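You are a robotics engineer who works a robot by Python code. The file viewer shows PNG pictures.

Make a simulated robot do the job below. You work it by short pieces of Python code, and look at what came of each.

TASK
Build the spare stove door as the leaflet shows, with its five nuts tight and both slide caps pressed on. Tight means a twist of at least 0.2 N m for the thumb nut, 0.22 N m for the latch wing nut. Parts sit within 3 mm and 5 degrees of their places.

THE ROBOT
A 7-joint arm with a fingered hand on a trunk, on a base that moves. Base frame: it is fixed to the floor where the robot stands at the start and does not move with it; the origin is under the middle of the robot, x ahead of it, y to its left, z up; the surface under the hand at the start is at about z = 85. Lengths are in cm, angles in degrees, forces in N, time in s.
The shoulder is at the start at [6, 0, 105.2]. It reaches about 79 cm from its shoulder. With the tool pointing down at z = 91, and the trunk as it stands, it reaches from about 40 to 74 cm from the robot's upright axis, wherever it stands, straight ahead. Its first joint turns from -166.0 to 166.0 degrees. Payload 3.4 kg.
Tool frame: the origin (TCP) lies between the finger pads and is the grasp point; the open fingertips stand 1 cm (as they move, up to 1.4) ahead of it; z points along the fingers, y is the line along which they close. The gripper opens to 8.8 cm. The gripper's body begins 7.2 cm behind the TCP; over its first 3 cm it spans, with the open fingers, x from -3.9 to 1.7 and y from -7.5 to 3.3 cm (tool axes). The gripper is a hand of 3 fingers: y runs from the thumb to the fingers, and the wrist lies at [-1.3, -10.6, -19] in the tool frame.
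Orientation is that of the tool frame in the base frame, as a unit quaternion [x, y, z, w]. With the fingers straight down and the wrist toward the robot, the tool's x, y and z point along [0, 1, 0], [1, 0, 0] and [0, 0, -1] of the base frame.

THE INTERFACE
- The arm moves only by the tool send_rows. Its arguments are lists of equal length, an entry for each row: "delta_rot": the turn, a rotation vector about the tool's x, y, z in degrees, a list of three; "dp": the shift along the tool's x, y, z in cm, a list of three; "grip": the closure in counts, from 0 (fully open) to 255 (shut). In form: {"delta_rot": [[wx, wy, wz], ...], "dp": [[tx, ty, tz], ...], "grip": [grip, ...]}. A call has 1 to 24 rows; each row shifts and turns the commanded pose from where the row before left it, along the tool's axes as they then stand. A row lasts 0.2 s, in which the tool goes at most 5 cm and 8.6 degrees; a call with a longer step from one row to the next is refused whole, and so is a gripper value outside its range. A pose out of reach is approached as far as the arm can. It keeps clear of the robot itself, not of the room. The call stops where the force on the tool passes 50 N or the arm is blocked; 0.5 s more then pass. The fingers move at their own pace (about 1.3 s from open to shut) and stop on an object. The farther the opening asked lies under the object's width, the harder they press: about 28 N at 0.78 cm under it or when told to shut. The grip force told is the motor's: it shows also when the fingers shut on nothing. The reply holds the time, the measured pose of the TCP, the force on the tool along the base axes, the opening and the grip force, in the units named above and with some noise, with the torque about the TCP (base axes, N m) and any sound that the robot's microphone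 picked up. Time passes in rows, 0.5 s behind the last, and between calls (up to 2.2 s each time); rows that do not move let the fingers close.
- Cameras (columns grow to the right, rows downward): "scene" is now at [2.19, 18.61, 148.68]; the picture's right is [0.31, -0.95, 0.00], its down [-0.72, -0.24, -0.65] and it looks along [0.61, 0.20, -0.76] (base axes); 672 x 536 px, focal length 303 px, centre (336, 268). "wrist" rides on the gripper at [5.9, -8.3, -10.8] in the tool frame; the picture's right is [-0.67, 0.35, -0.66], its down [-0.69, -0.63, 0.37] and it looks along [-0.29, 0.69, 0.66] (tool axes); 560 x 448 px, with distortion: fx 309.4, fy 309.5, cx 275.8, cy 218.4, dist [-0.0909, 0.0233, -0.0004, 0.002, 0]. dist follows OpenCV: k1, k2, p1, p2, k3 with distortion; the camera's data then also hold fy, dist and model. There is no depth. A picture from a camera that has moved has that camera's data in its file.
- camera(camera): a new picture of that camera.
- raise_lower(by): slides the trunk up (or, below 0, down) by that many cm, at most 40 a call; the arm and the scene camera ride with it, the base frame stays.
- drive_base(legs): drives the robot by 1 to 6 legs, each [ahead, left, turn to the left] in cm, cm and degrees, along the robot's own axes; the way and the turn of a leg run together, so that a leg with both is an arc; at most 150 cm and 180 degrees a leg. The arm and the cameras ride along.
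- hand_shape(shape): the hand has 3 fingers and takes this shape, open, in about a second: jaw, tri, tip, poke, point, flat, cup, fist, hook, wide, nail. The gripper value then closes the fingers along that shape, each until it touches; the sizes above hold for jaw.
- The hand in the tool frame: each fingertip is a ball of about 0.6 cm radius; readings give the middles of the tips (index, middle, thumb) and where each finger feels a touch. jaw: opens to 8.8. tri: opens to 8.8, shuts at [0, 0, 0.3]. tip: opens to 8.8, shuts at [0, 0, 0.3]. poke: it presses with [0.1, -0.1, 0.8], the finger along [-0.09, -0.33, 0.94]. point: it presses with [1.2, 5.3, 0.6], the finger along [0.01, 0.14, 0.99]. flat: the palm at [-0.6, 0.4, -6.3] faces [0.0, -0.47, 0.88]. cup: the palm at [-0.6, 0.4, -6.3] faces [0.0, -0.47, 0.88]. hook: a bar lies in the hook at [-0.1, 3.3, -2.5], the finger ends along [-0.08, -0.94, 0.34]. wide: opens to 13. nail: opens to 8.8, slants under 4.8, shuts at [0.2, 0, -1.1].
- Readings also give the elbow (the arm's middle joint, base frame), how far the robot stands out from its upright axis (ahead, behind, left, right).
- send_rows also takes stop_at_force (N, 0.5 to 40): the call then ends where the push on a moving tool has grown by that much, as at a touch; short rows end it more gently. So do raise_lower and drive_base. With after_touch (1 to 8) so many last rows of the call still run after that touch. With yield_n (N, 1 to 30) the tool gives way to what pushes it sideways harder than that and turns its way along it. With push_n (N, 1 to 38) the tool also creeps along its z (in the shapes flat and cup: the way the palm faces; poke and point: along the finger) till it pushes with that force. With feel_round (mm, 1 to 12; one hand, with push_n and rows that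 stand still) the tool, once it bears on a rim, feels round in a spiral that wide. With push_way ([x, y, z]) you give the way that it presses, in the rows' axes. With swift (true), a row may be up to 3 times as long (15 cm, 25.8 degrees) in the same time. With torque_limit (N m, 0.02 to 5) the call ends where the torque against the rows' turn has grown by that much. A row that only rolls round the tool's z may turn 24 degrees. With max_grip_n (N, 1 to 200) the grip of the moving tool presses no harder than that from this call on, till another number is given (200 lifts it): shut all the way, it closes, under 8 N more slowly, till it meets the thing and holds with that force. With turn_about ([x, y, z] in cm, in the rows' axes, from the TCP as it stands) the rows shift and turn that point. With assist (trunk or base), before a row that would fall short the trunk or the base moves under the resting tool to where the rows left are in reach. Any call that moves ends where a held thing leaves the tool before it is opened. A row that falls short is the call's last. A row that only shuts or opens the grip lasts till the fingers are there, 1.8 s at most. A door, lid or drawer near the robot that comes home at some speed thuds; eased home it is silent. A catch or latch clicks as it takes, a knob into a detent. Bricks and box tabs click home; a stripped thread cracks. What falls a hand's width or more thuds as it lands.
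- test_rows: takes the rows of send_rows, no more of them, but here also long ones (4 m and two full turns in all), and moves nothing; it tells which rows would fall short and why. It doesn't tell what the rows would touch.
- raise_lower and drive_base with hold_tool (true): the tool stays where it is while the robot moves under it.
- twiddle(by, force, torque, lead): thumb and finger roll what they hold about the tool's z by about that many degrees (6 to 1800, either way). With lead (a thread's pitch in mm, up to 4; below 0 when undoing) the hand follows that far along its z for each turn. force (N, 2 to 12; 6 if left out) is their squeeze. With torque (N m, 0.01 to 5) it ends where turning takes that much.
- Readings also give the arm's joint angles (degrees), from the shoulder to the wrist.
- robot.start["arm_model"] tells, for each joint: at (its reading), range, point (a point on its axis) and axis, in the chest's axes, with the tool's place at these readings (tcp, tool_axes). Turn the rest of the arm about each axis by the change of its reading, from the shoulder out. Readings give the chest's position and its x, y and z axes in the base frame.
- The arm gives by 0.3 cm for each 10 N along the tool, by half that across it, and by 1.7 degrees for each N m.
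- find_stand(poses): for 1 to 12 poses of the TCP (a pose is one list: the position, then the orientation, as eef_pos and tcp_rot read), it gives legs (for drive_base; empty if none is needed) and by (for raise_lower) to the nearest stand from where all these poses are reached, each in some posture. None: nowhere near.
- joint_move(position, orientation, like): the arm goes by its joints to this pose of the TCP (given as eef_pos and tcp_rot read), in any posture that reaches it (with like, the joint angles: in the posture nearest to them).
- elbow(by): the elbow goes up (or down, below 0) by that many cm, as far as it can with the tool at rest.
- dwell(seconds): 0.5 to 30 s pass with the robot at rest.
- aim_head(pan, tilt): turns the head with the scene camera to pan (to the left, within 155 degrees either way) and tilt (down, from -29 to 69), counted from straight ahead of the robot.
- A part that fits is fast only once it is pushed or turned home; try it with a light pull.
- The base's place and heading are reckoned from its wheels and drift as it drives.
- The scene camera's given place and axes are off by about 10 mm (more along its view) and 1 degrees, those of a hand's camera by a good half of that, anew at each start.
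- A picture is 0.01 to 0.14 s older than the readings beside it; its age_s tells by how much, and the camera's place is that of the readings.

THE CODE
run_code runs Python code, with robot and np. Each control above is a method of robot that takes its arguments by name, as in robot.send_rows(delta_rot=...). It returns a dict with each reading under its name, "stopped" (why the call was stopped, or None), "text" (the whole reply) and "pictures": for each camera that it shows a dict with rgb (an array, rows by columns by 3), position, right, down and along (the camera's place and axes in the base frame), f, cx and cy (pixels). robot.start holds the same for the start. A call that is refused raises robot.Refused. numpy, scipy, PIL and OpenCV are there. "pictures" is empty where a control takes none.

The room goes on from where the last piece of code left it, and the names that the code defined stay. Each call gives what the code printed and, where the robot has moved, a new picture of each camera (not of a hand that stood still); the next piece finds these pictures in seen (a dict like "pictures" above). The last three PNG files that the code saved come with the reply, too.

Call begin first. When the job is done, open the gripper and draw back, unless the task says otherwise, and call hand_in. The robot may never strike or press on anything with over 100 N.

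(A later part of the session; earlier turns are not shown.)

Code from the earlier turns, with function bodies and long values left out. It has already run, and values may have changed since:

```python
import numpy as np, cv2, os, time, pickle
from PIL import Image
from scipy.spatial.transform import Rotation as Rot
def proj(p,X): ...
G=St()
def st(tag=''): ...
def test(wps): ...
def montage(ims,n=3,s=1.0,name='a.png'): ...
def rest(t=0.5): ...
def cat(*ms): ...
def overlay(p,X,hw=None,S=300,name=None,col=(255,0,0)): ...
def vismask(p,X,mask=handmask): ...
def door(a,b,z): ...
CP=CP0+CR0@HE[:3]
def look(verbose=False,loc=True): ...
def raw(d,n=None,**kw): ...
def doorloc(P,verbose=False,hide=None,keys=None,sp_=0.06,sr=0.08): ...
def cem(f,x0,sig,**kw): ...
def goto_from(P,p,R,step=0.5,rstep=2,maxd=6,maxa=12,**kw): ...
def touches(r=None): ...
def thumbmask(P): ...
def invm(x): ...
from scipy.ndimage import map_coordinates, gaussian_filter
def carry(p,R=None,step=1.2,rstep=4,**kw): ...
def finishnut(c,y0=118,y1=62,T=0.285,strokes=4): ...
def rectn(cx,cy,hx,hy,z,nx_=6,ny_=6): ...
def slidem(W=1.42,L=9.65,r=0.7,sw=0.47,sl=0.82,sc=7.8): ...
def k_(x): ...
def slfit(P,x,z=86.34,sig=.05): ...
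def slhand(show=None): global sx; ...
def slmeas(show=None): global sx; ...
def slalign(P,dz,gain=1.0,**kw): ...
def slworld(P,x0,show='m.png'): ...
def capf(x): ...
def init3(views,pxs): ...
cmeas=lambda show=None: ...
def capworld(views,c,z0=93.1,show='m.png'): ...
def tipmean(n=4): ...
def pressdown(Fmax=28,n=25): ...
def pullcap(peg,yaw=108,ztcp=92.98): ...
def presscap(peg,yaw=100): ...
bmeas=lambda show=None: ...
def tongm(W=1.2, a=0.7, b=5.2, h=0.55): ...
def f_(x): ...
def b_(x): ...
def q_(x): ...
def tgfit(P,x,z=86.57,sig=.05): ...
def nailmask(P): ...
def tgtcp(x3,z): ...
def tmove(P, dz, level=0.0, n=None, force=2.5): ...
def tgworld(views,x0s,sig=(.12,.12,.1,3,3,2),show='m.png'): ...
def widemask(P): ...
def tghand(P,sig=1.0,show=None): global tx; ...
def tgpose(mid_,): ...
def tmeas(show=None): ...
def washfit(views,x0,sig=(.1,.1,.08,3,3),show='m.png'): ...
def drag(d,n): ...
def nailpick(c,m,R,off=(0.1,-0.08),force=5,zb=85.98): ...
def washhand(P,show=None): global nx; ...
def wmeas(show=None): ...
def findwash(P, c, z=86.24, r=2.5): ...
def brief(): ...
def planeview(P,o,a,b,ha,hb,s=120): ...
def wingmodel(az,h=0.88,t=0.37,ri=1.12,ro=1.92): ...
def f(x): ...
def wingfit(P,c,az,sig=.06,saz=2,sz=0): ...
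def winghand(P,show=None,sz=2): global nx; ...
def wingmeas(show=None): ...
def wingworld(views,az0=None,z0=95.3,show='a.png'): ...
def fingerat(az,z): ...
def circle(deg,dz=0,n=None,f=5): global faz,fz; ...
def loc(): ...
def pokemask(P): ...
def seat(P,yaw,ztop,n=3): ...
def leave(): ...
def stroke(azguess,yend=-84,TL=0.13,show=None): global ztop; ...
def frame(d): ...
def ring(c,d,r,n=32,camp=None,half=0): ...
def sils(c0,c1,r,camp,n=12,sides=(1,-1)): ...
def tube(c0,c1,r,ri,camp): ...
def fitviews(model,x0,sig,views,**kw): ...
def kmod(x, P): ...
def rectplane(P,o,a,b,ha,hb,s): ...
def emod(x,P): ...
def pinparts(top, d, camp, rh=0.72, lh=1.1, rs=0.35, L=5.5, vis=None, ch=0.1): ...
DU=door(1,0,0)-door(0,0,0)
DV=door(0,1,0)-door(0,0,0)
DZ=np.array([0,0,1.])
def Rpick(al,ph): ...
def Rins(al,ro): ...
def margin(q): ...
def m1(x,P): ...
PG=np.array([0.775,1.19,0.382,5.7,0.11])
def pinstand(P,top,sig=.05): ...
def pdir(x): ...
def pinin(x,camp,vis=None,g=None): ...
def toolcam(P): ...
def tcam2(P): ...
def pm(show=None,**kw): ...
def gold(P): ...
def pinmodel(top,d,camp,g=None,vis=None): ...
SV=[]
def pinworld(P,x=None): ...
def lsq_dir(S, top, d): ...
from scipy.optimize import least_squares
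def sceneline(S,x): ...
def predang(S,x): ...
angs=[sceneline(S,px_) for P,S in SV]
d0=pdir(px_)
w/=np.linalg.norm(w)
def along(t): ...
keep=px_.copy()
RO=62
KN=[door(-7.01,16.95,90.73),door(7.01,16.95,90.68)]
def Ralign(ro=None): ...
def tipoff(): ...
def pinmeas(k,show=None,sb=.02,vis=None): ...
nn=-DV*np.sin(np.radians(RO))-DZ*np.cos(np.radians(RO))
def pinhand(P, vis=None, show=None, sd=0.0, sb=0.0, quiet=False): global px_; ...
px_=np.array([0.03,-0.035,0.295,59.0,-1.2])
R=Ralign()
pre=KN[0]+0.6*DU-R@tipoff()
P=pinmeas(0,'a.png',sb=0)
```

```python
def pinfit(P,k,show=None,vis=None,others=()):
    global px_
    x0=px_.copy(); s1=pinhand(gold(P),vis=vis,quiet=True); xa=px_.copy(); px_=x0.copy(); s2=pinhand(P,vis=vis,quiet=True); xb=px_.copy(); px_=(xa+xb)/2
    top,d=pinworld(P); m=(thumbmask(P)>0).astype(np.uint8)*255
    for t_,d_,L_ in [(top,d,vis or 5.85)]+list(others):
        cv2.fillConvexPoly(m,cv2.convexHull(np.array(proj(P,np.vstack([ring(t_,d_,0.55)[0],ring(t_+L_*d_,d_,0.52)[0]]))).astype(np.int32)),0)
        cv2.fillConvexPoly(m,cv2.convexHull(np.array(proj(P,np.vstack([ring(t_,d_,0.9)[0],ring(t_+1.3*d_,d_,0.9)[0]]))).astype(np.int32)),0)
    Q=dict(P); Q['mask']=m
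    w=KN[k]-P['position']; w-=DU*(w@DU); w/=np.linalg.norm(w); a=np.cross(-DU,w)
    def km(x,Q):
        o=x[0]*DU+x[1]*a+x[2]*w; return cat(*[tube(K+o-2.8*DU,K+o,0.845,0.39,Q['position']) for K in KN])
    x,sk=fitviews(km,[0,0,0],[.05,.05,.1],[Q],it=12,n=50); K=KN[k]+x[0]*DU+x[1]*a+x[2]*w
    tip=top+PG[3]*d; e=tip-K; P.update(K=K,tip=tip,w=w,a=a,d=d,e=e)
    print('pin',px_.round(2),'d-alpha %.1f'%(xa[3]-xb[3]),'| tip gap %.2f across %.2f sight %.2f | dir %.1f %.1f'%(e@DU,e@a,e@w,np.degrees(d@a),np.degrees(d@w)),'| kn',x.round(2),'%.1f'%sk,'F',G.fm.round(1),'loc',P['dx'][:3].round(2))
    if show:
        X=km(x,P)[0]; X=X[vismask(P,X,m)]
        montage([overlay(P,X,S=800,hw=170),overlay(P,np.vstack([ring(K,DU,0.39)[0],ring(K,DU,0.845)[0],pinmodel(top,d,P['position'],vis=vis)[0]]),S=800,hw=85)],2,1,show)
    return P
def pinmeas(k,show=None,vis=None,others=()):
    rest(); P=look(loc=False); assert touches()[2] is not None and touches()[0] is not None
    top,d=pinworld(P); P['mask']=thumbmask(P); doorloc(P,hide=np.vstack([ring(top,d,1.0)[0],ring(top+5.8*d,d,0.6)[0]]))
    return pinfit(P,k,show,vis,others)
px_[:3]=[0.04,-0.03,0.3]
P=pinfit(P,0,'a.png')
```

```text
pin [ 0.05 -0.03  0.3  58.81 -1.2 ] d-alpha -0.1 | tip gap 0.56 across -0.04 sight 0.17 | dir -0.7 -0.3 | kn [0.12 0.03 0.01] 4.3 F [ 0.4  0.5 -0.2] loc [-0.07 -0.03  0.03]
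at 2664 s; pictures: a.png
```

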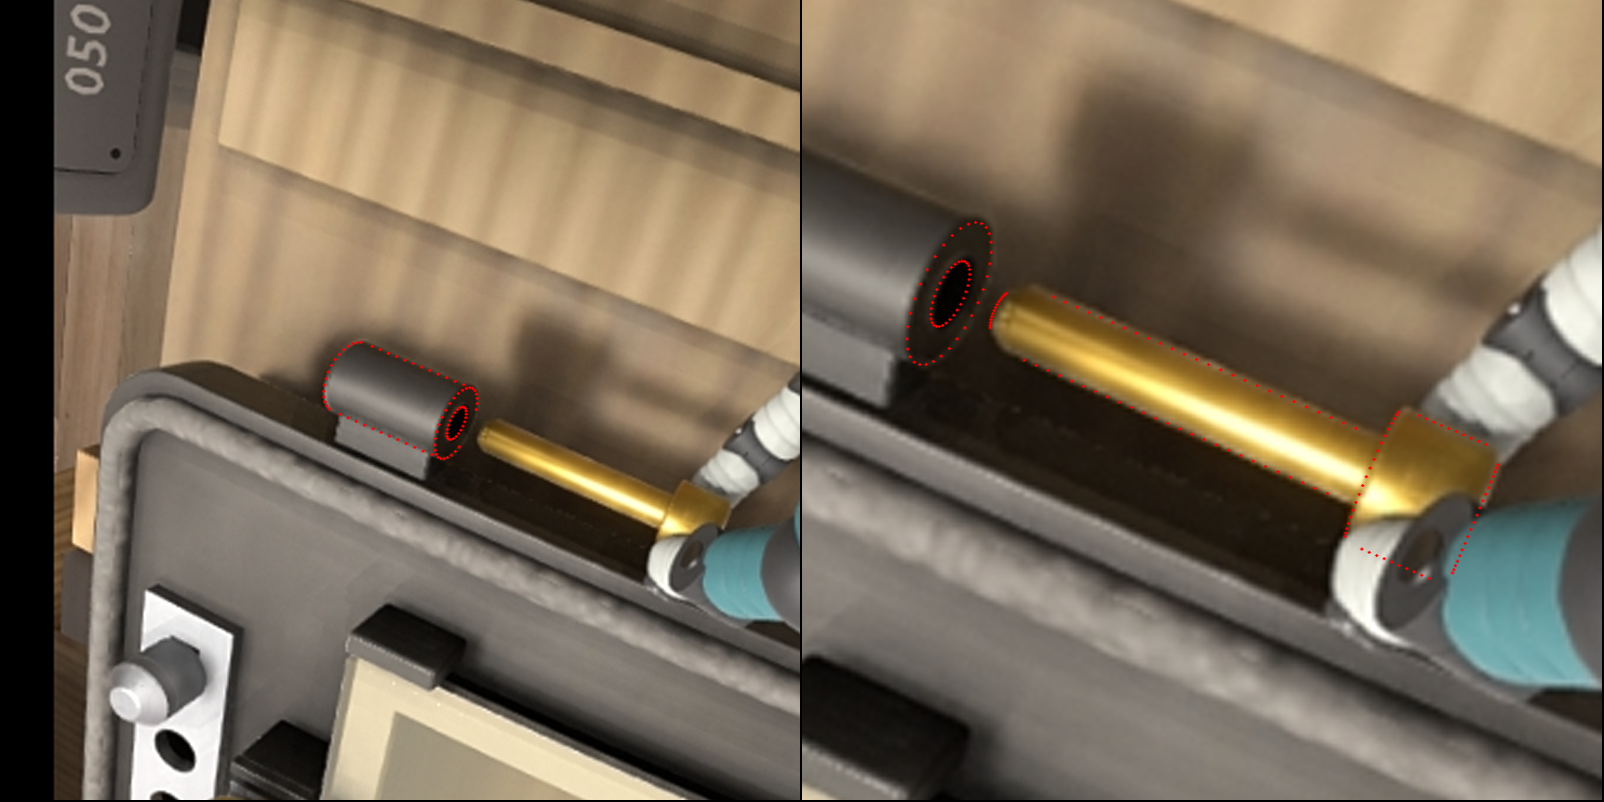

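```python
m=(thumbmask(P)>0).astype(np.uint8)*255; cv2.fillConvexPoly(m,np.array([[345,312],[372,297],[408,293],[432,303],[455,345],[440,380],[330,345]]),255); cv2.circle(m,(200,228),22,0,-1)
Q=dict(P); Q['mask']=m; w,a=P['w'],P['a']
def km(x,Q):
    o=x[0]*DU+x[1]*a+x[2]*w; return cat(*[tube(K+o-2.8*DU,K+o,0.845,0.39,Q['position']) for K in KN])
x,sk=fitviews(km,[0.1,0,0],[.05,.05,.15],[Q],it=14,n=60); print(x,sk); X=km(x,P)[0]; overlay(P,X[vismask(P,X,m)],S=1100,hw=180,name='b.png')
K=KN[0]+x[0]*DU+x[1]*a+x[2]*w; e=P['tip']-K; print(e@DU,e@a,e@w)
```

```text
[0.071 0.032 0.127] 3.8664802601376946
0.608386730674913 -0.042418671815064084 0.05828467998390853
at 2664 s; pictures: b.png
```

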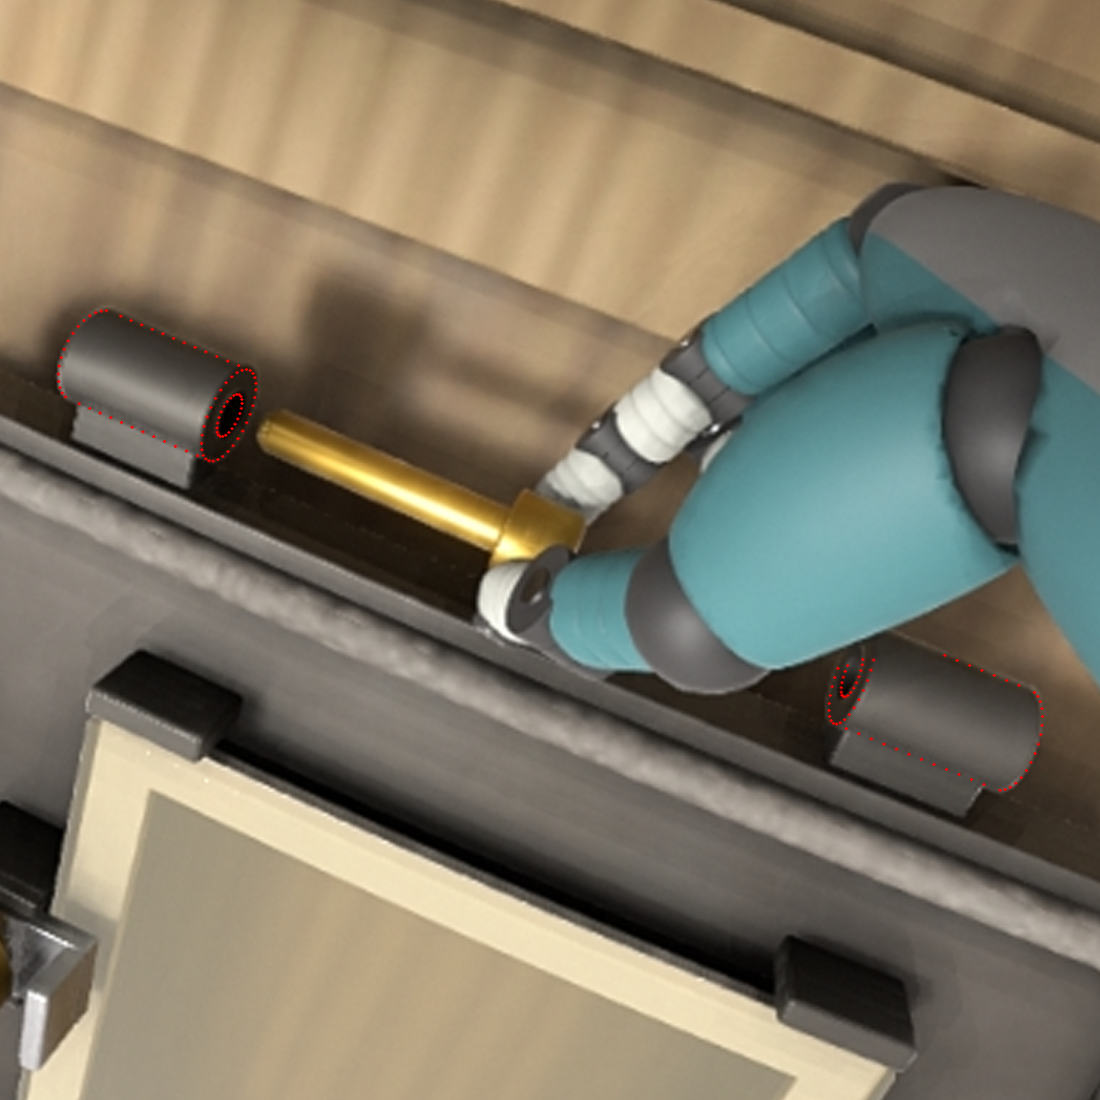

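```python
raw(-0.42*DU+0.03*a-0.04*w,n=2,stop_at_force=1.8); st(); P=pinmeas(0,vis=5.0)
e=P['e']; ca,cw_=-(e@a),-(e@w-0.11); print(ca,cw_); assert abs(ca)<0.25 and abs(cw_)<0.3
raw(0.6*(ca*a+cw_*w)-0.05*DU,n=1,stop_at_force=1.8)
raw(-0.6*DU,n=6,stop_at_force=1.8); st(); P=pinmeas(0,'a.png',vis=4.6)
```

```text
p [58.49 45.2  90.63] yaw 86.1 tilt 65.6 F [ 0.3  0.9 -0.9] T [ 0.03 -0.01  0.  ] gap 1.12 gf 5.6 stop: None touch: [[0.04, 0.89, 0.28], -, [0.0, -0.73, 0.31]]
pin [ 0.04 -0.03  0.31 59.18 -1.2 ] d-alpha -0.3 | tip gap 0.12 across -0.04 sight 0.14 | dir -1.0 -0.6 | kn [0.13 0.03 0.05] 4.4 F [ 0.4  0.3 -0.8] loc [-0.05 -0.12 -0.  ]
0.04242161353975067 -0.027583328360042
 p [58.33 45.14 90.73] yaw 86.0 tilt 65.5 F [ 1.6  0.7 -0.5] T [-0.01 -0.06  0.02] gap 1.4 gf 5.9 stop: stopped in row 4: the force on the tool changed by as much as was asked; the commanded pose now lies on the row's line, as far along as the tool got touch: [[0.07, 0.77, 0.25], -, [0.1, -0.68, 0.19]] | stopped in row 4: the force on the tool changed by as much as was asked; the commanded pose now lies on the row's line, as far along as the tool got
pin [ 0.04 -0.03  0.3  57.72 -1.2 ] d-alpha -0.7 | tip gap 0.04 across 0.03 sight 0.09 | dir 0.0 0.4 | kn [ 0.02  0.01 -0.02] 4.3 F [ 0.8 -0.1 -0.6] loc [-0.02  0.03  0.04]
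at 2668 s; pictures: scene, wrist, a.png
```

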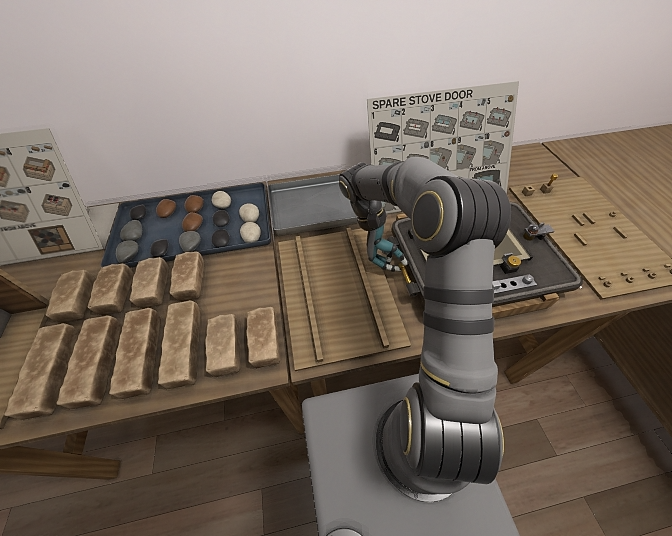

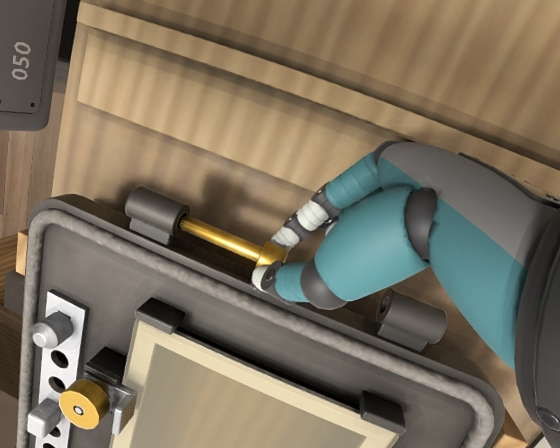

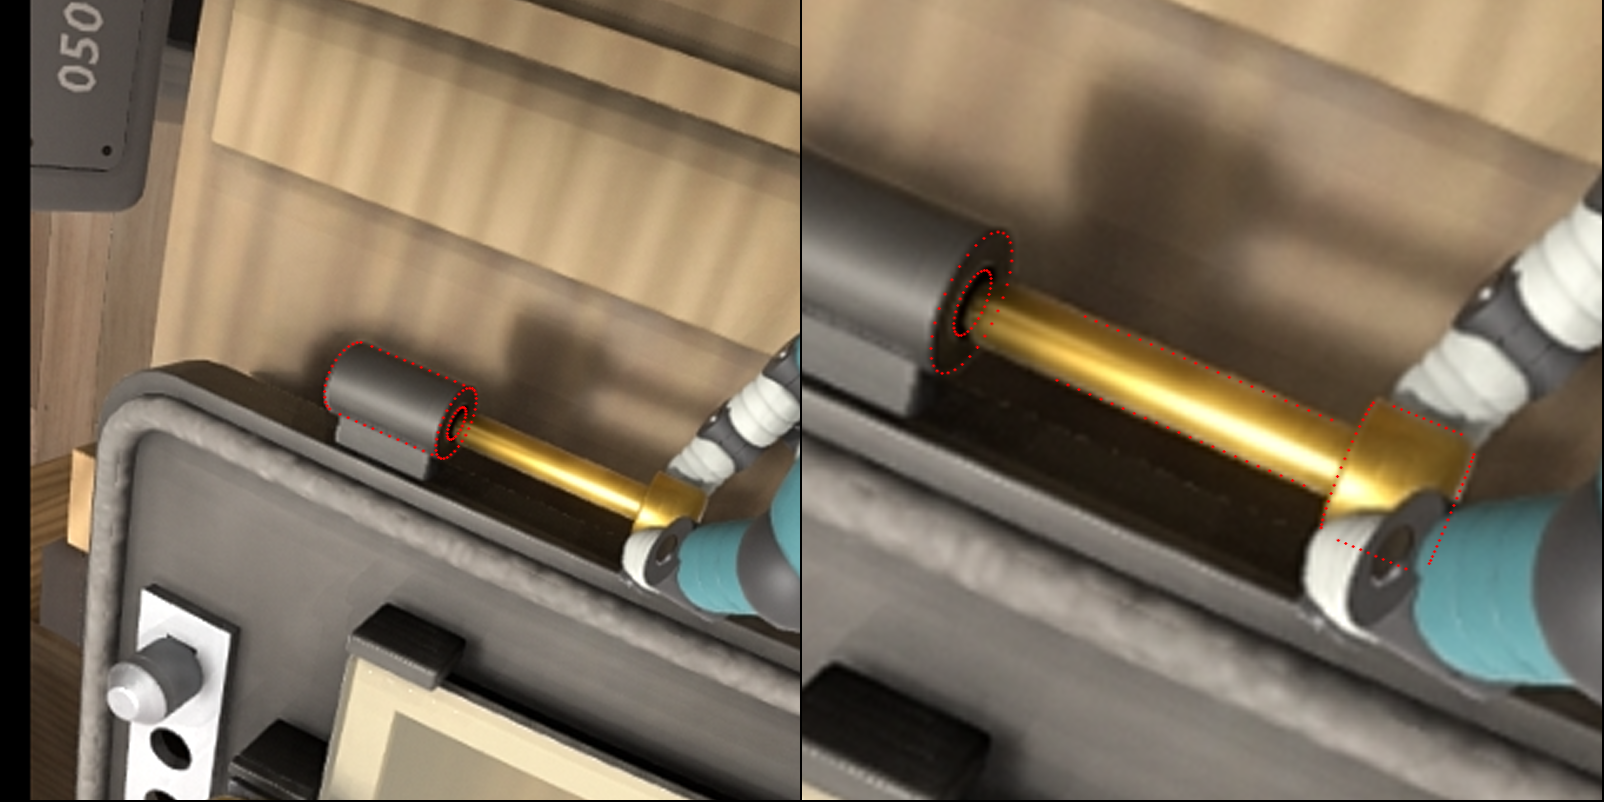

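```python
Pc=P
raw(0.3*DU,n=2); raw(-0.18*w-0.02*a,n=1); P=pinmeas(0,vis=5.0)
raw(-0.8*DU,n=8,stop_at_force=1.8); st(); P=pinmeas(0,vis=4.6)
montage([overlay(Q,ring(Q['K'],DU,0.845,12)[0],S=700,hw=24) for Q in (Pc,P)],2,1,'a.png')
```

```text
pin [ 0.07 -0.    0.3  61.36 -1.2 ] d-alpha -2.0 | tip gap 0.21 across -0.13 sight -0.20 | dir -2.2 -2.4 | kn [ 0.11 -0.02 -0.17] 4.5 F [-0.1 -0.3 -0.1] loc [-0.02  0.    0.01]
 p [58.26 45.21 90.96] yaw 86.0 tilt 65.5 F [ 1.1 -0.  -0.5] T [-0.01 -0.03  0.03] gap 1.26 gf 6.4 stop: stopped in row 7: the force on the tool changed by as much as was asked; the commanded pose now lies on the row's line, as far along as the tool got touch: [[0.06, 0.82, 0.31], -, [0.02, -0.67, 0.2]] | stopped in row 7: the force on the tool changed by as much as was asked; the commanded pose now lies on the row's line, as far along as the tool got
pin [ 0.05 -0.03  0.3  61.92 -1.2 ] d-alpha 4.3 | tip gap -0.07 across -0.17 sight -0.35 | dir -2.6 -3.0 | kn [ 0.08  0.01 -0.1 ] 4.4 F [ 0.4  0.3 -0.5] loc [-0.04  0.04  0.05]
at 2672 s; pictures: scene, wrist, a.png
```

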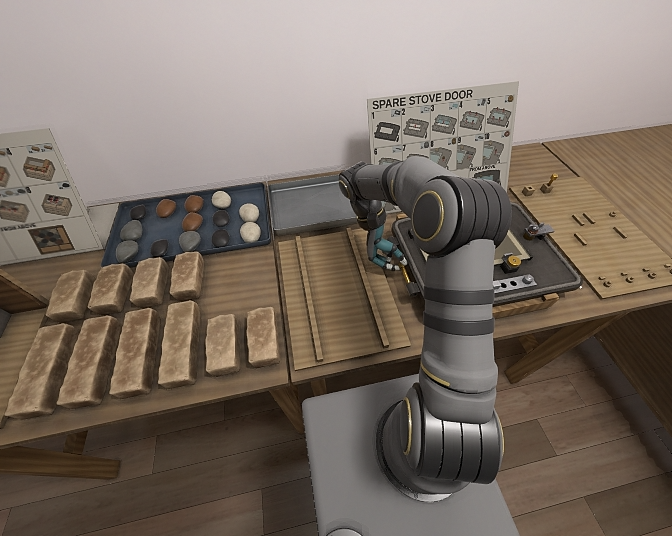

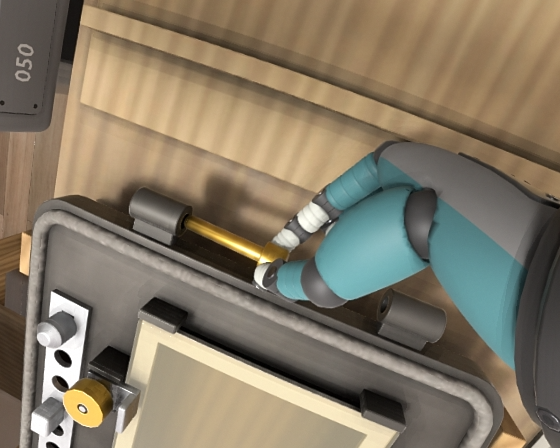

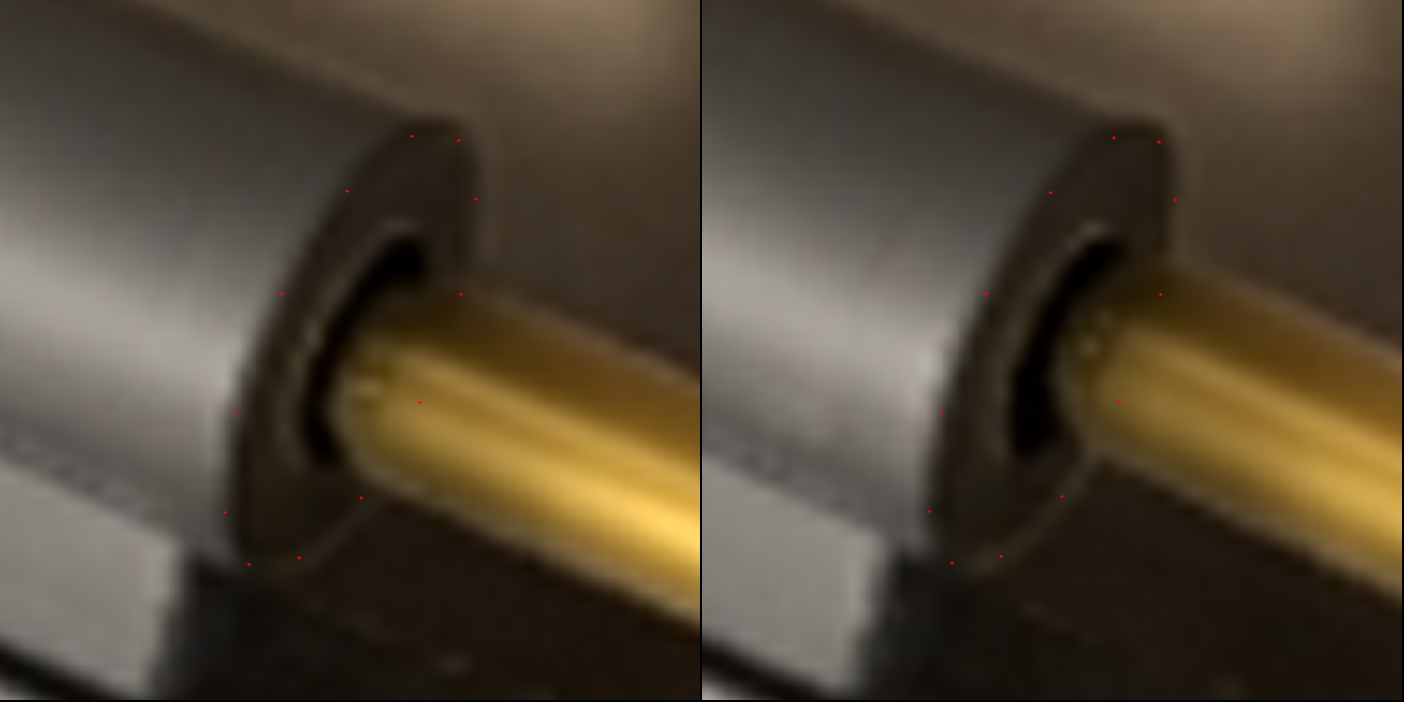

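```python
Pd=P
raw(0.5*DU,n=2); px_=np.array([0.04,-0.03,0.3,58.8,-1.2]); P=pinmeas(0); Pe=P
def crop(Q,x0=150,x1=310,y0=190,y1=290,s=6): return np.array(Image.fromarray(Q['rgb'][y0:y1,x0:x1]).resize(((x1-x0)*s,(y1-y0)*s),Image.BICUBIC))
def marks(im,x0=150,y0=190,s=6):
    tc=toolcam(P); X=np.array(proj(tc,pinin(np.array([0.04,-0.03,0.3,58.8,-1.2]),CP)[0])); im=im.copy()
    for p in X: cv2.circle(im,(int((p[0]-x0+0.5)*s),int((p[1]-y0+0.5)*s)),1,(255,0,0),-1)
    return im
Image.fromarray(np.vstack([np.hstack([marks(crop(SV[-1][0])),marks(crop(Pc))]),np.hstack([marks(crop(Pd)),marks(crop(Pe))])])).save('a.png')
for Q in (Pc,Pd,Pe): print(Q['tp']-Q['K'],(Q['tp']-Q['K'])@np.c_[DU,a,w])
```

```text
pin [ 0.03 -0.02  0.29 58.02 -1.2 ] d-alpha -2.7 | tip gap 0.42 across 0.01 sight 0.05 | dir -0.3 0.1 | kn [ 0.15 -0.01 -0.14] 4.7 F [-0.   0.2 -0.7] loc [-0.02 -0.05  0.07]
[5.344 0.094 0.051] [ 5.342 -0.13  -0.115]
[5.235 0.124 0.185] [ 5.233 -0.1   -0.249]
[5.716 0.09  0.068] [ 5.714 -0.123 -0.131]
at 2673 s; pictures: scene, wrist, a.png
```

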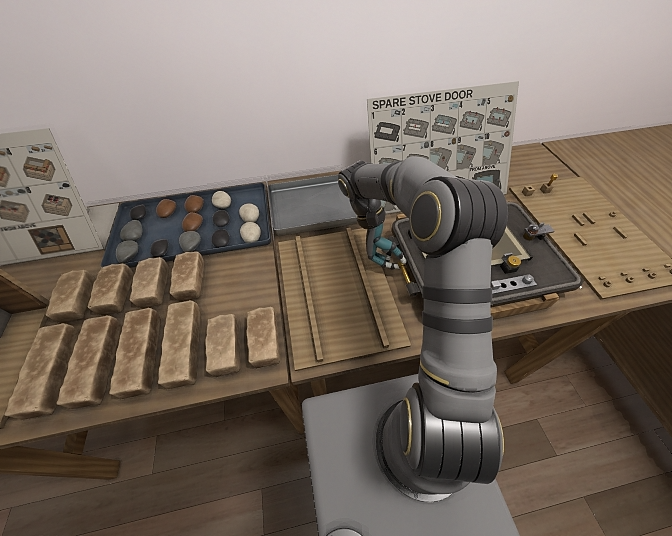

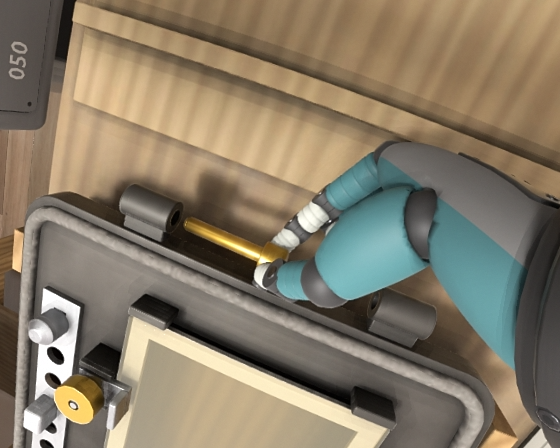

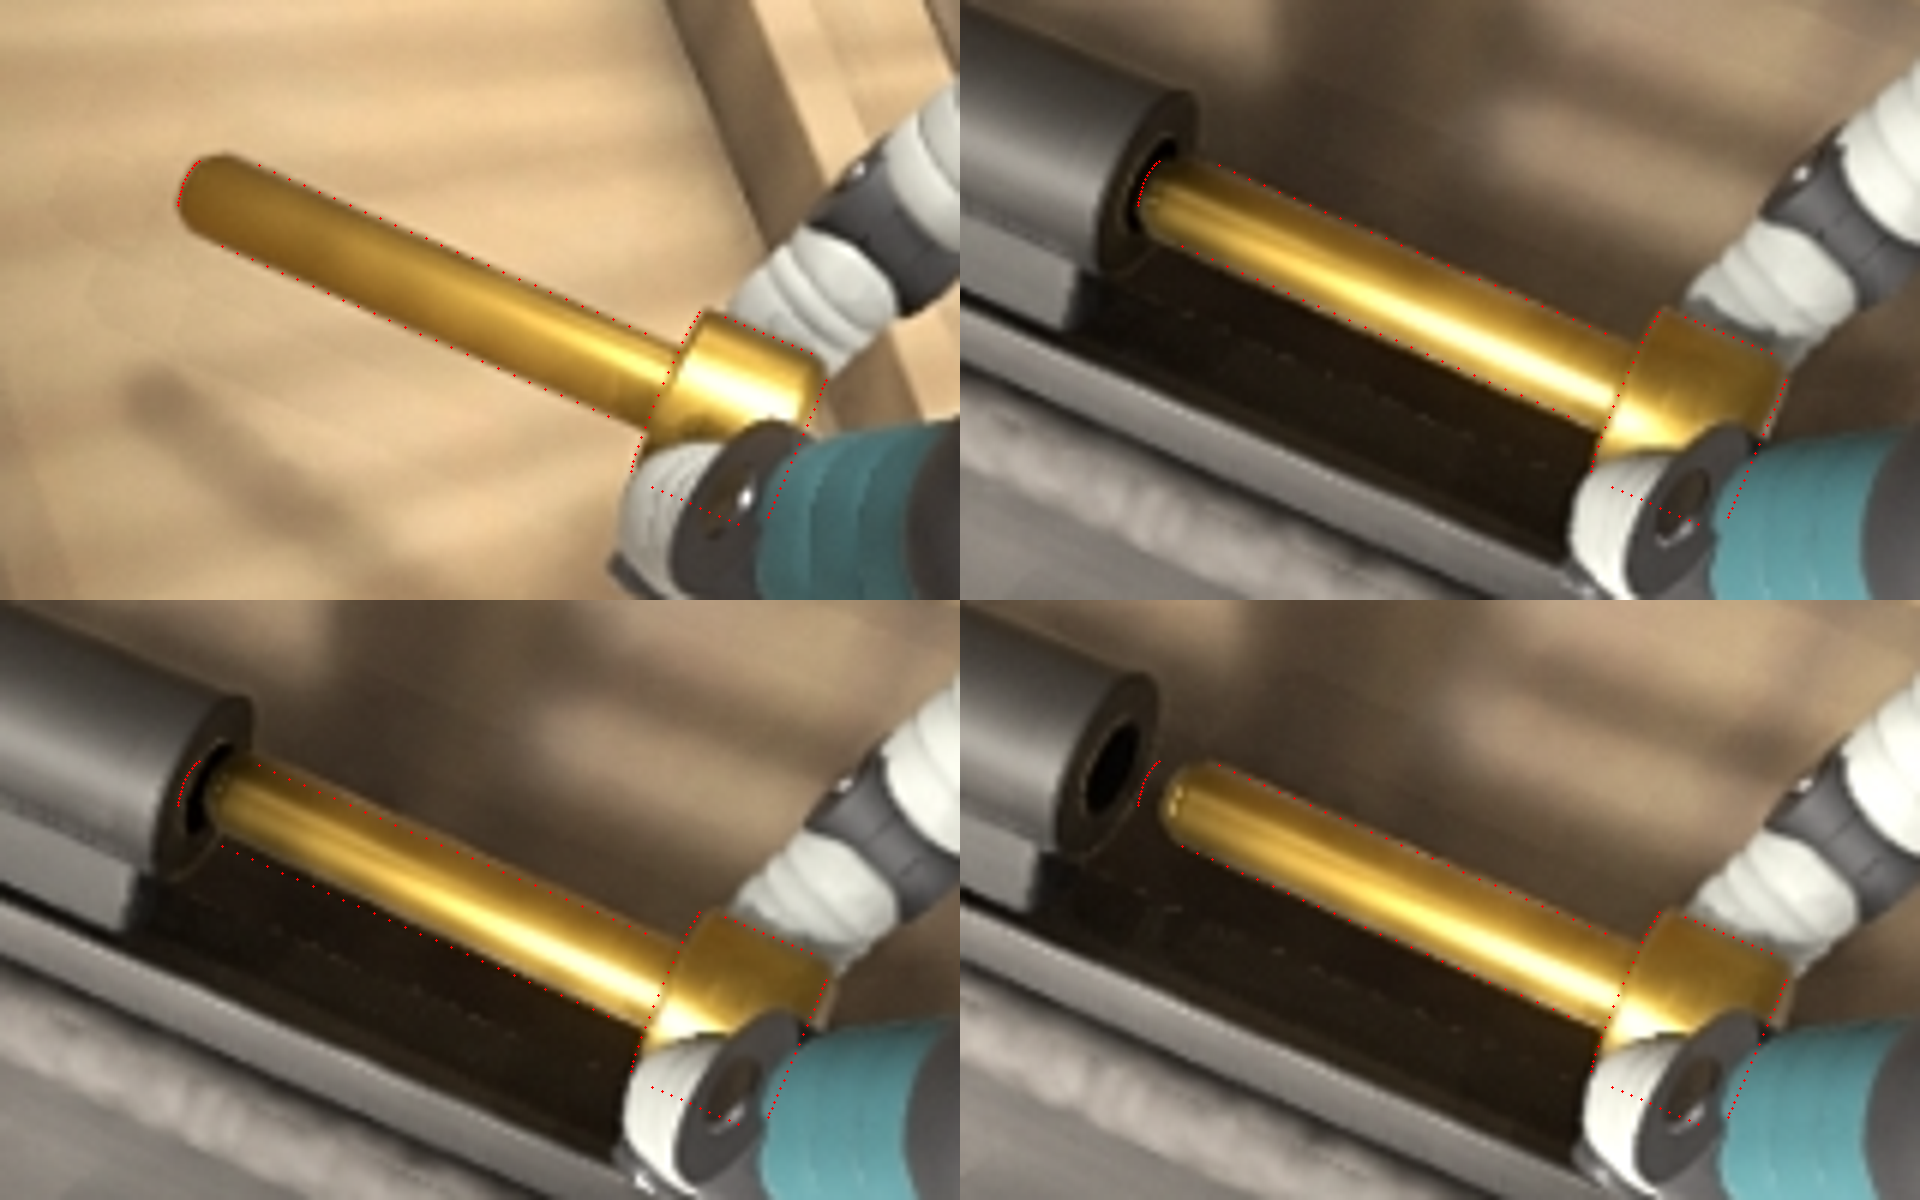

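```python
def pinfree(P,show=None):
    global px_
    out=[]
    for k in range(2):
        pinhand(gold(P),sb=.04,quiet=True); s=pinhand(gold(P),sb=.015,quiet=True,show=show); out.append(px_.copy())
    px_=np.mean(out,0); print('free fit',px_.round(2),'%.1f'%s,touches()[0],touches()[2],G.tips[0],G.tips[2]); return px_.copy()
keep=px_.copy()
for Q,_ in SV: px_=np.array([0.04,-0.03,0.3,58.8,-1.2]); pinfree(Q)
px_=keep
back=G.p.copy(); Rb=G.R.copy()
raw(-3*nn+[0,0,0.5],n=3); raw([0,5,0],n=4); rest(); P=look(loc=False); pinfree(P); Pw=P
raw([-1,1,0],n=2); rest(); P=look(loc=False); pinfree(P,show='a.png')
```

```text
free fit [ 0.04 -0.04  0.3  59.11 -1.02] 9.1 [0.1  0.76 0.3 ] [ 0.01 -0.67  0.17] [-0.02  1.06  0.34] [ 0.   -0.91  0.2 ]
free fit [ 0.04 -0.03  0.3  58.98 -1.14] 9.1 [0.1  0.76 0.3 ] [ 0.01 -0.67  0.17] [-0.02  1.06  0.34] [ 0.   -0.91  0.2 ]
free fit [ 0.03 -0.04  0.3  59.04 -1.14] 9.0 [0.1  0.76 0.3 ] [ 0.01 -0.67  0.17] [-0.02  1.06  0.34] [ 0.   -0.91  0.2 ]
free fit [-0.01 -0.03  0.27 54.03  2.7 ] 8.8 [0.06 0.77 0.19] [-0.04 -0.72  0.19] [-0.02  1.06  0.34] [ 0.   -0.91  0.2 ]
free fit [-0.   -0.03  0.28 53.9   2.81] 8.8 [0.05 0.72 0.25] [ 0.01 -0.69  0.23] [-0.02  1.06  0.34] [ 0.   -0.91  0.2 ]
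at 2677 s; pictures: scene, wrist, a.png
```

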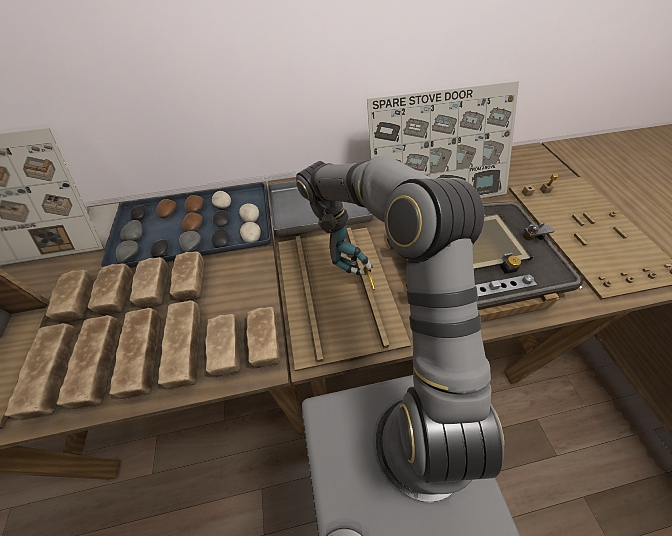

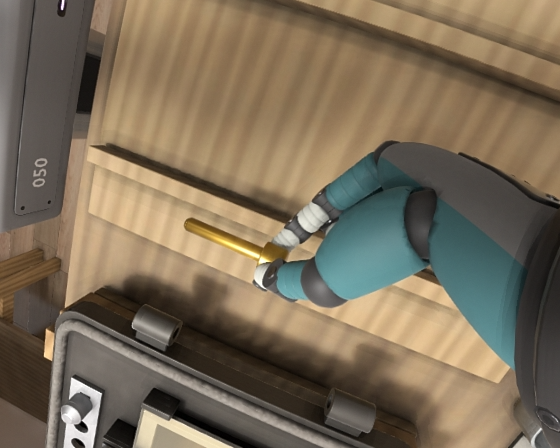

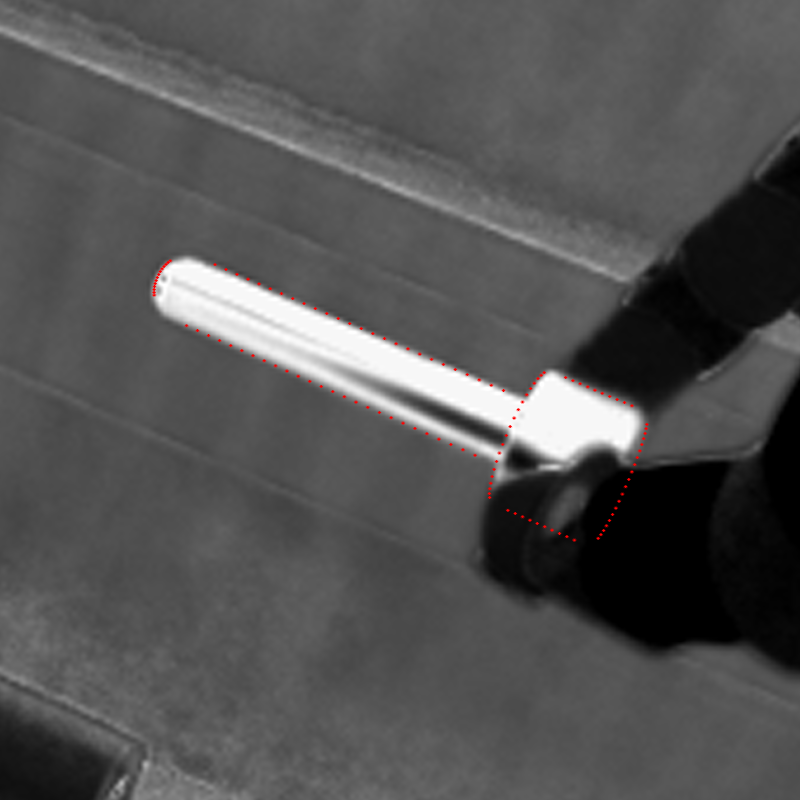

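```python
pxw=px_.copy()
def farmask(P,m):
    m=m.copy(); cv2.fillConvexPoly(m,np.array([[345,312],[372,297],[408,293],[432,303],[455,345],[440,380],[330,345]]),255); return m
def pinfit(P,k,show=None,vis=None,others=(),free=True):
    global px_
    x0=px_.copy(); sb=.02 if (free and vis is None) else 0
    pinhand(gold(P),vis=vis,sb=sb,quiet=True); xa=px_.copy(); px_=x0.copy(); pinhand(P,vis=vis,sb=sb,quiet=True); xb=px_.copy(); xm=(xa+xb)/2
    # keep the earlier tilt along the sight line, take the rest from this picture
    d0=pdir(x0); w=x0[:3]+2.5*d0-CP; w-=d0*(w@d0); w/=np.linalg.norm(w); d=pdir(xm); sight=[np.degrees(pdir(x)@w) for x in (xa,xb)]; d=d-w*(d@w); d/=np.linalg.norm(d)
    px_=np.r_[xm[:3],np.degrees(np.arctan2(d[0],d[2])),np.degrees(np.arcsin(d[1]))]
    top,d=pinworld(P); m=(thumbmask(P)>0).astype(np.uint8)*255
    if k==0: m=farmask(P,m)
    for t_,d_,L_ in [(top,d,5.85)]+list(others):
        cv2.fillConvexPoly(m,cv2.convexHull(np.array(proj(P,np.vstack([ring(t_,d_,0.55)[0],ring(t_+L_*d_,d_,0.52)[0]]))).astype(np.int32)),0)
        cv2.fillConvexPoly(m,cv2.convexHull(np.array(proj(P,np.vstack([ring(t_,d_,0.9)[0],ring(t_+1.3*d_,d_,0.9)[0]]))).astype(np.int32)),0)
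    Q=dict(P); Q['mask']=m
    w=KN[k]-P['position']; w-=DU*(w@DU); w/=np.linalg.norm(w); a=np.cross(-DU,w)
    def km(x,Q):
        o=x[0]*DU+x[1]*a+x[2]*w; return cat(*[tube(K+o-2.8*DU,K+o,0.845,0.39,Q['position']) for K in KN])
    x,sk=fitviews(km,[0,0,0],[.05,.05,.1],[Q],it=12,n=50); K=KN[k]+x[0]*DU+x[1]*a+x[2]*w
    tip=top+PG[3]*d; e=tip-K; P.update(K=K,tip=tip,w=w,a=a,d=d,e=e)
    print('pin',px_.round(2),'free sight',np.round(sight,1),'| tip gap %.2f across %.2f sight %.2f | dir %.1f %.1f'%(e@DU,e@a,e@w,np.degrees(d@a),np.degrees(d@w)),'| kn',x.round(2),'%.1f'%sk,'F',G.fm.round(1),'loc',P['dx'][:3].round(2))
    if show:
        X=km(x,P)[0]; X=X[vismask(P,X,m)]
        montage([overlay(P,X,S=800,hw=190),overlay(P,np.vstack([ring(K,DU,0.39)[0],ring(K,DU,0.845)[0],pinmodel(top,d,P['position'],vis=vis)[0]]),S=800,hw=85)],2,1,show)
    return P
R=Ralign(); pre=KN[0]+0.6*DU-R@tipoff()
print(test([(pre-3*nn,R),(pre,R)]))
carry(pre-3*nn+[0,0,0.5],R,step=1.5,rstep=3); carry(pre,R,step=0.8,stop_at_force=3); P=pinmeas(0,'a.png'); print(G.q)
```

```text
every row is in reach
fingertips at the last pose, as now bent (base frame): [[36.9, 63.7, 89.8], [39.3, 67.8, 92.6], [37.4, 63.0, 91.7]]
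pin [ 0.01  0.01  0.24 53.13  1.79] free sight [-2.9 -0.8] | tip gap 0.44 across 0.12 sight -0.05 | dir 1.3 -0.1 | kn [0.01 0.   0.05] 4.2 F [ 0.3  0.1 -0.5] loc [ 0.01 -0.02  0.06]
[ 15.   47.   21.7  78.9 -30.4  91.4 -49.7]
at 2681 s; pictures: scene, wrist, a.png
```

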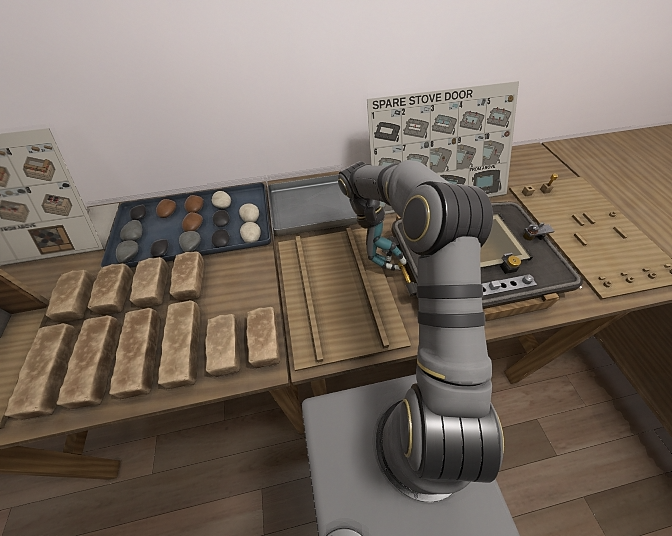

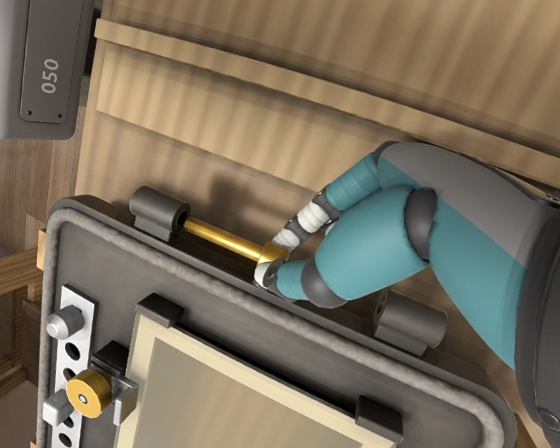

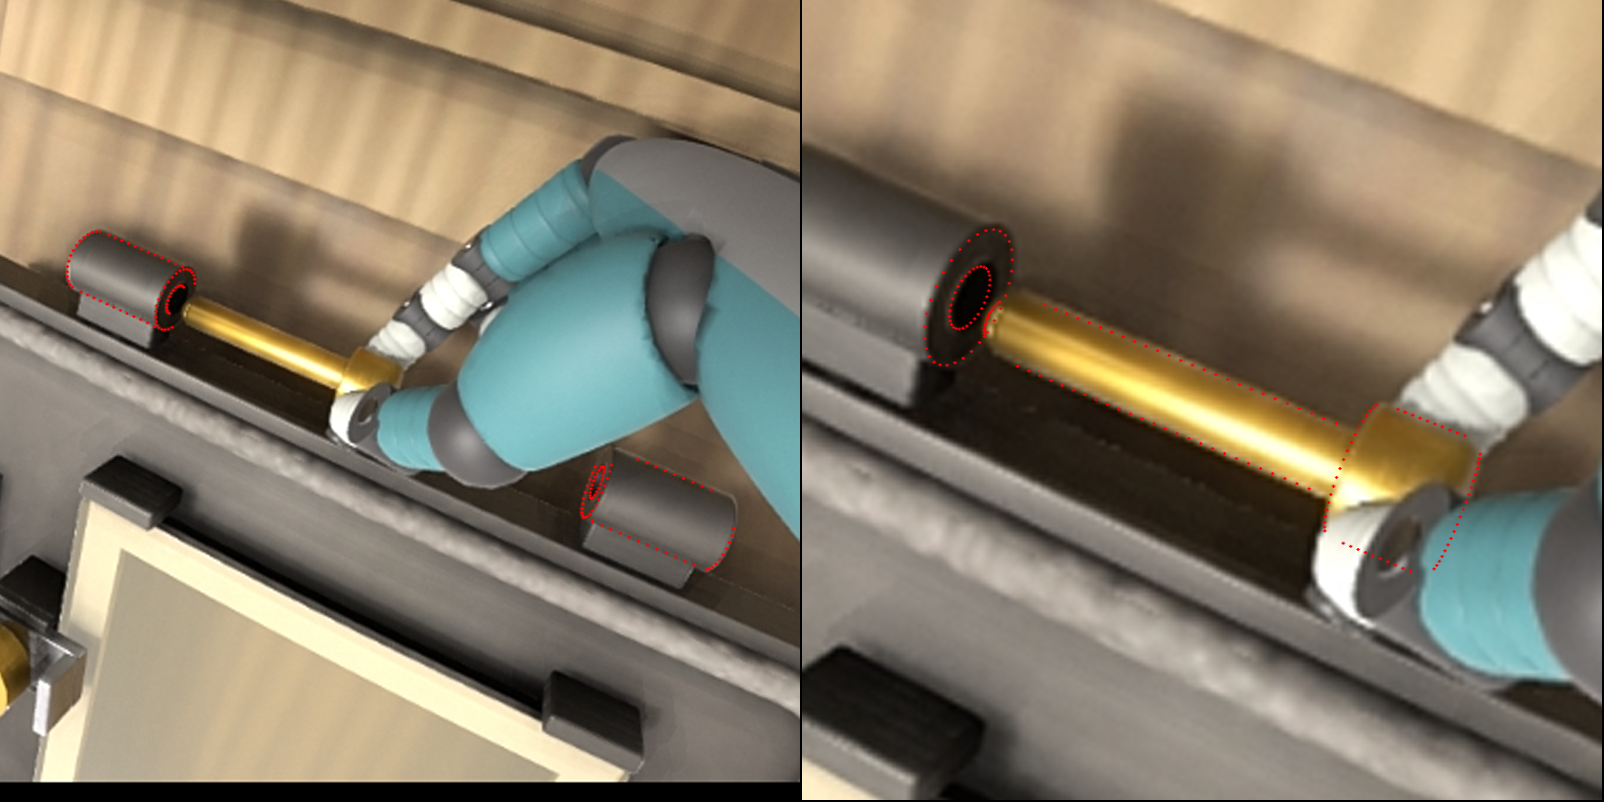

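```python
a,w=P['a'],P['w']
raw(-0.11*a+0.02*w-0.12*DU,n=1); P=pinmeas(0)
e=P['e']
if abs(e@a)>0.05 or abs(e@w+0.03)>0.08:
    raw(-0.7*((e@a)*a+(e@w+0.03)*w),n=1); P=pinmeas(0); e=P['e']
Pf=P
raw(-(e@DU+0.25)*DU,n=5,stop_at_force=1.5); st(); P=pinmeas(0,vis=4.6)
montage([overlay(Q,ring(Q['K'],DU,0.845,12)[0],S=700,hw=24) for Q in (Pf,P)],2,1,'a.png')
```

```text
pin [ 0.01  0.01  0.25 53.12  1.77] free sight [-1.6 -0.6] | tip gap 0.31 across 0.03 sight -0.02 | dir 1.4 -0.0 | kn [0.01 0.   0.05] 4.0 F [ 0.   0.1 -0.2] loc [ 0.01 -0.02  0.07]
 p [57.93 45.31 90.69] yaw 95.3 tilt 69.2 F [-0.2  0.8 -1. ] T [-0.    0.02  0.  ] gap 0.82 gf 2.7 stop: None touch: [[0.02, 0.76, 0.44], -, [0.03, -0.64, 0.33]]
pin [-0.12 -0.09  0.24 54.13  3.08] free sight [-3.3 -1. ] | tip gap -0.13 across 0.01 sight 0.04 | dir -0.3 -0.1 | kn [ 0.03 -0.01 -0.03] 3.6 F [0.2 0.4 0. ] loc [ 0.01 -0.01  0.06]
at 2684 s; pictures: scene, wrist, a.png
```

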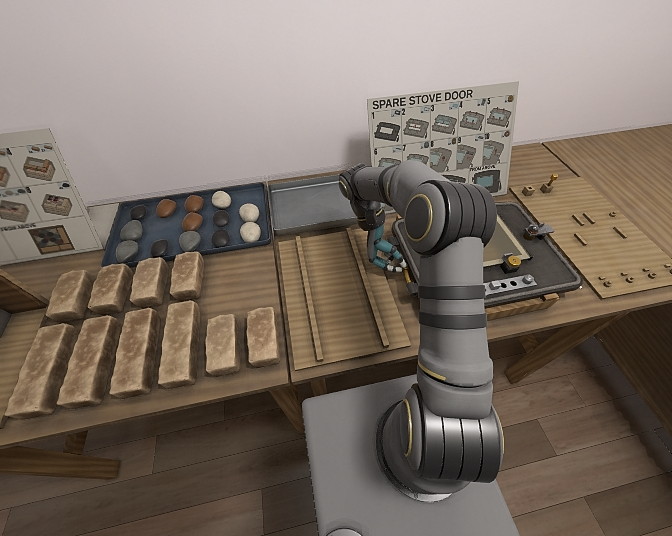

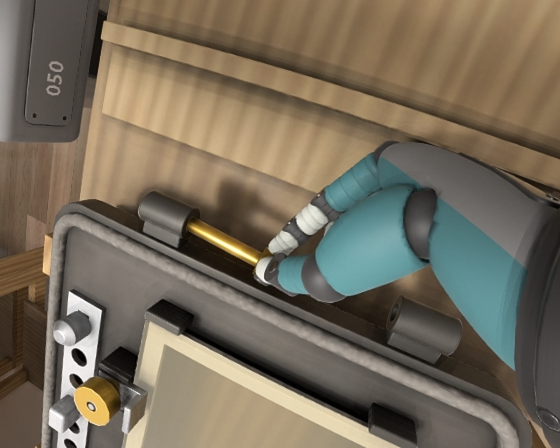

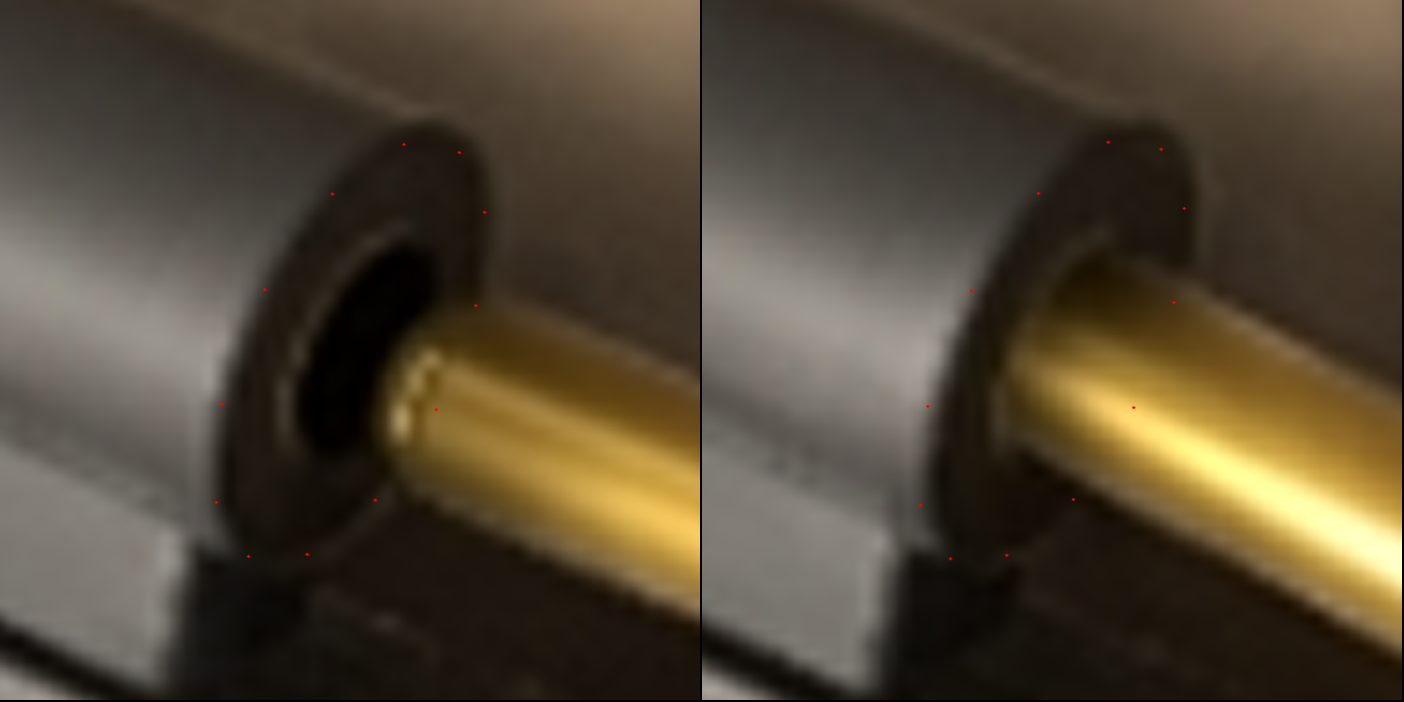

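```python
st(); print(G.tips)
Image.fromarray(np.vstack([marks(crop(Pf)),marks(crop(P))])).save('a.png')
Q=dict(P); Q['rgb']=seen['wrist']['rgb']; Image.fromarray(crop(Q,200,330,200,310,9)).save('b.png')
```

```text
p [57.94 45.33 90.69] yaw 95.2 tilt 69.1 F [ 1.   0.3 -1.8] T [-0.03  0.01  0.02] gap 0.8 gf 2.6 stop: None mean force: [0.06, 0.5, 0.04] | touch: [[-0.18, 0.79, 0.75], -, [-0.11, -0.42, 0.46]]
[[ 0.08  0.95  0.24]
 [-0.66 -0.32 -4.54]
 [ 0.08 -0.75  0.17]]
at 2684 s; pictures: a.png, b.png
```

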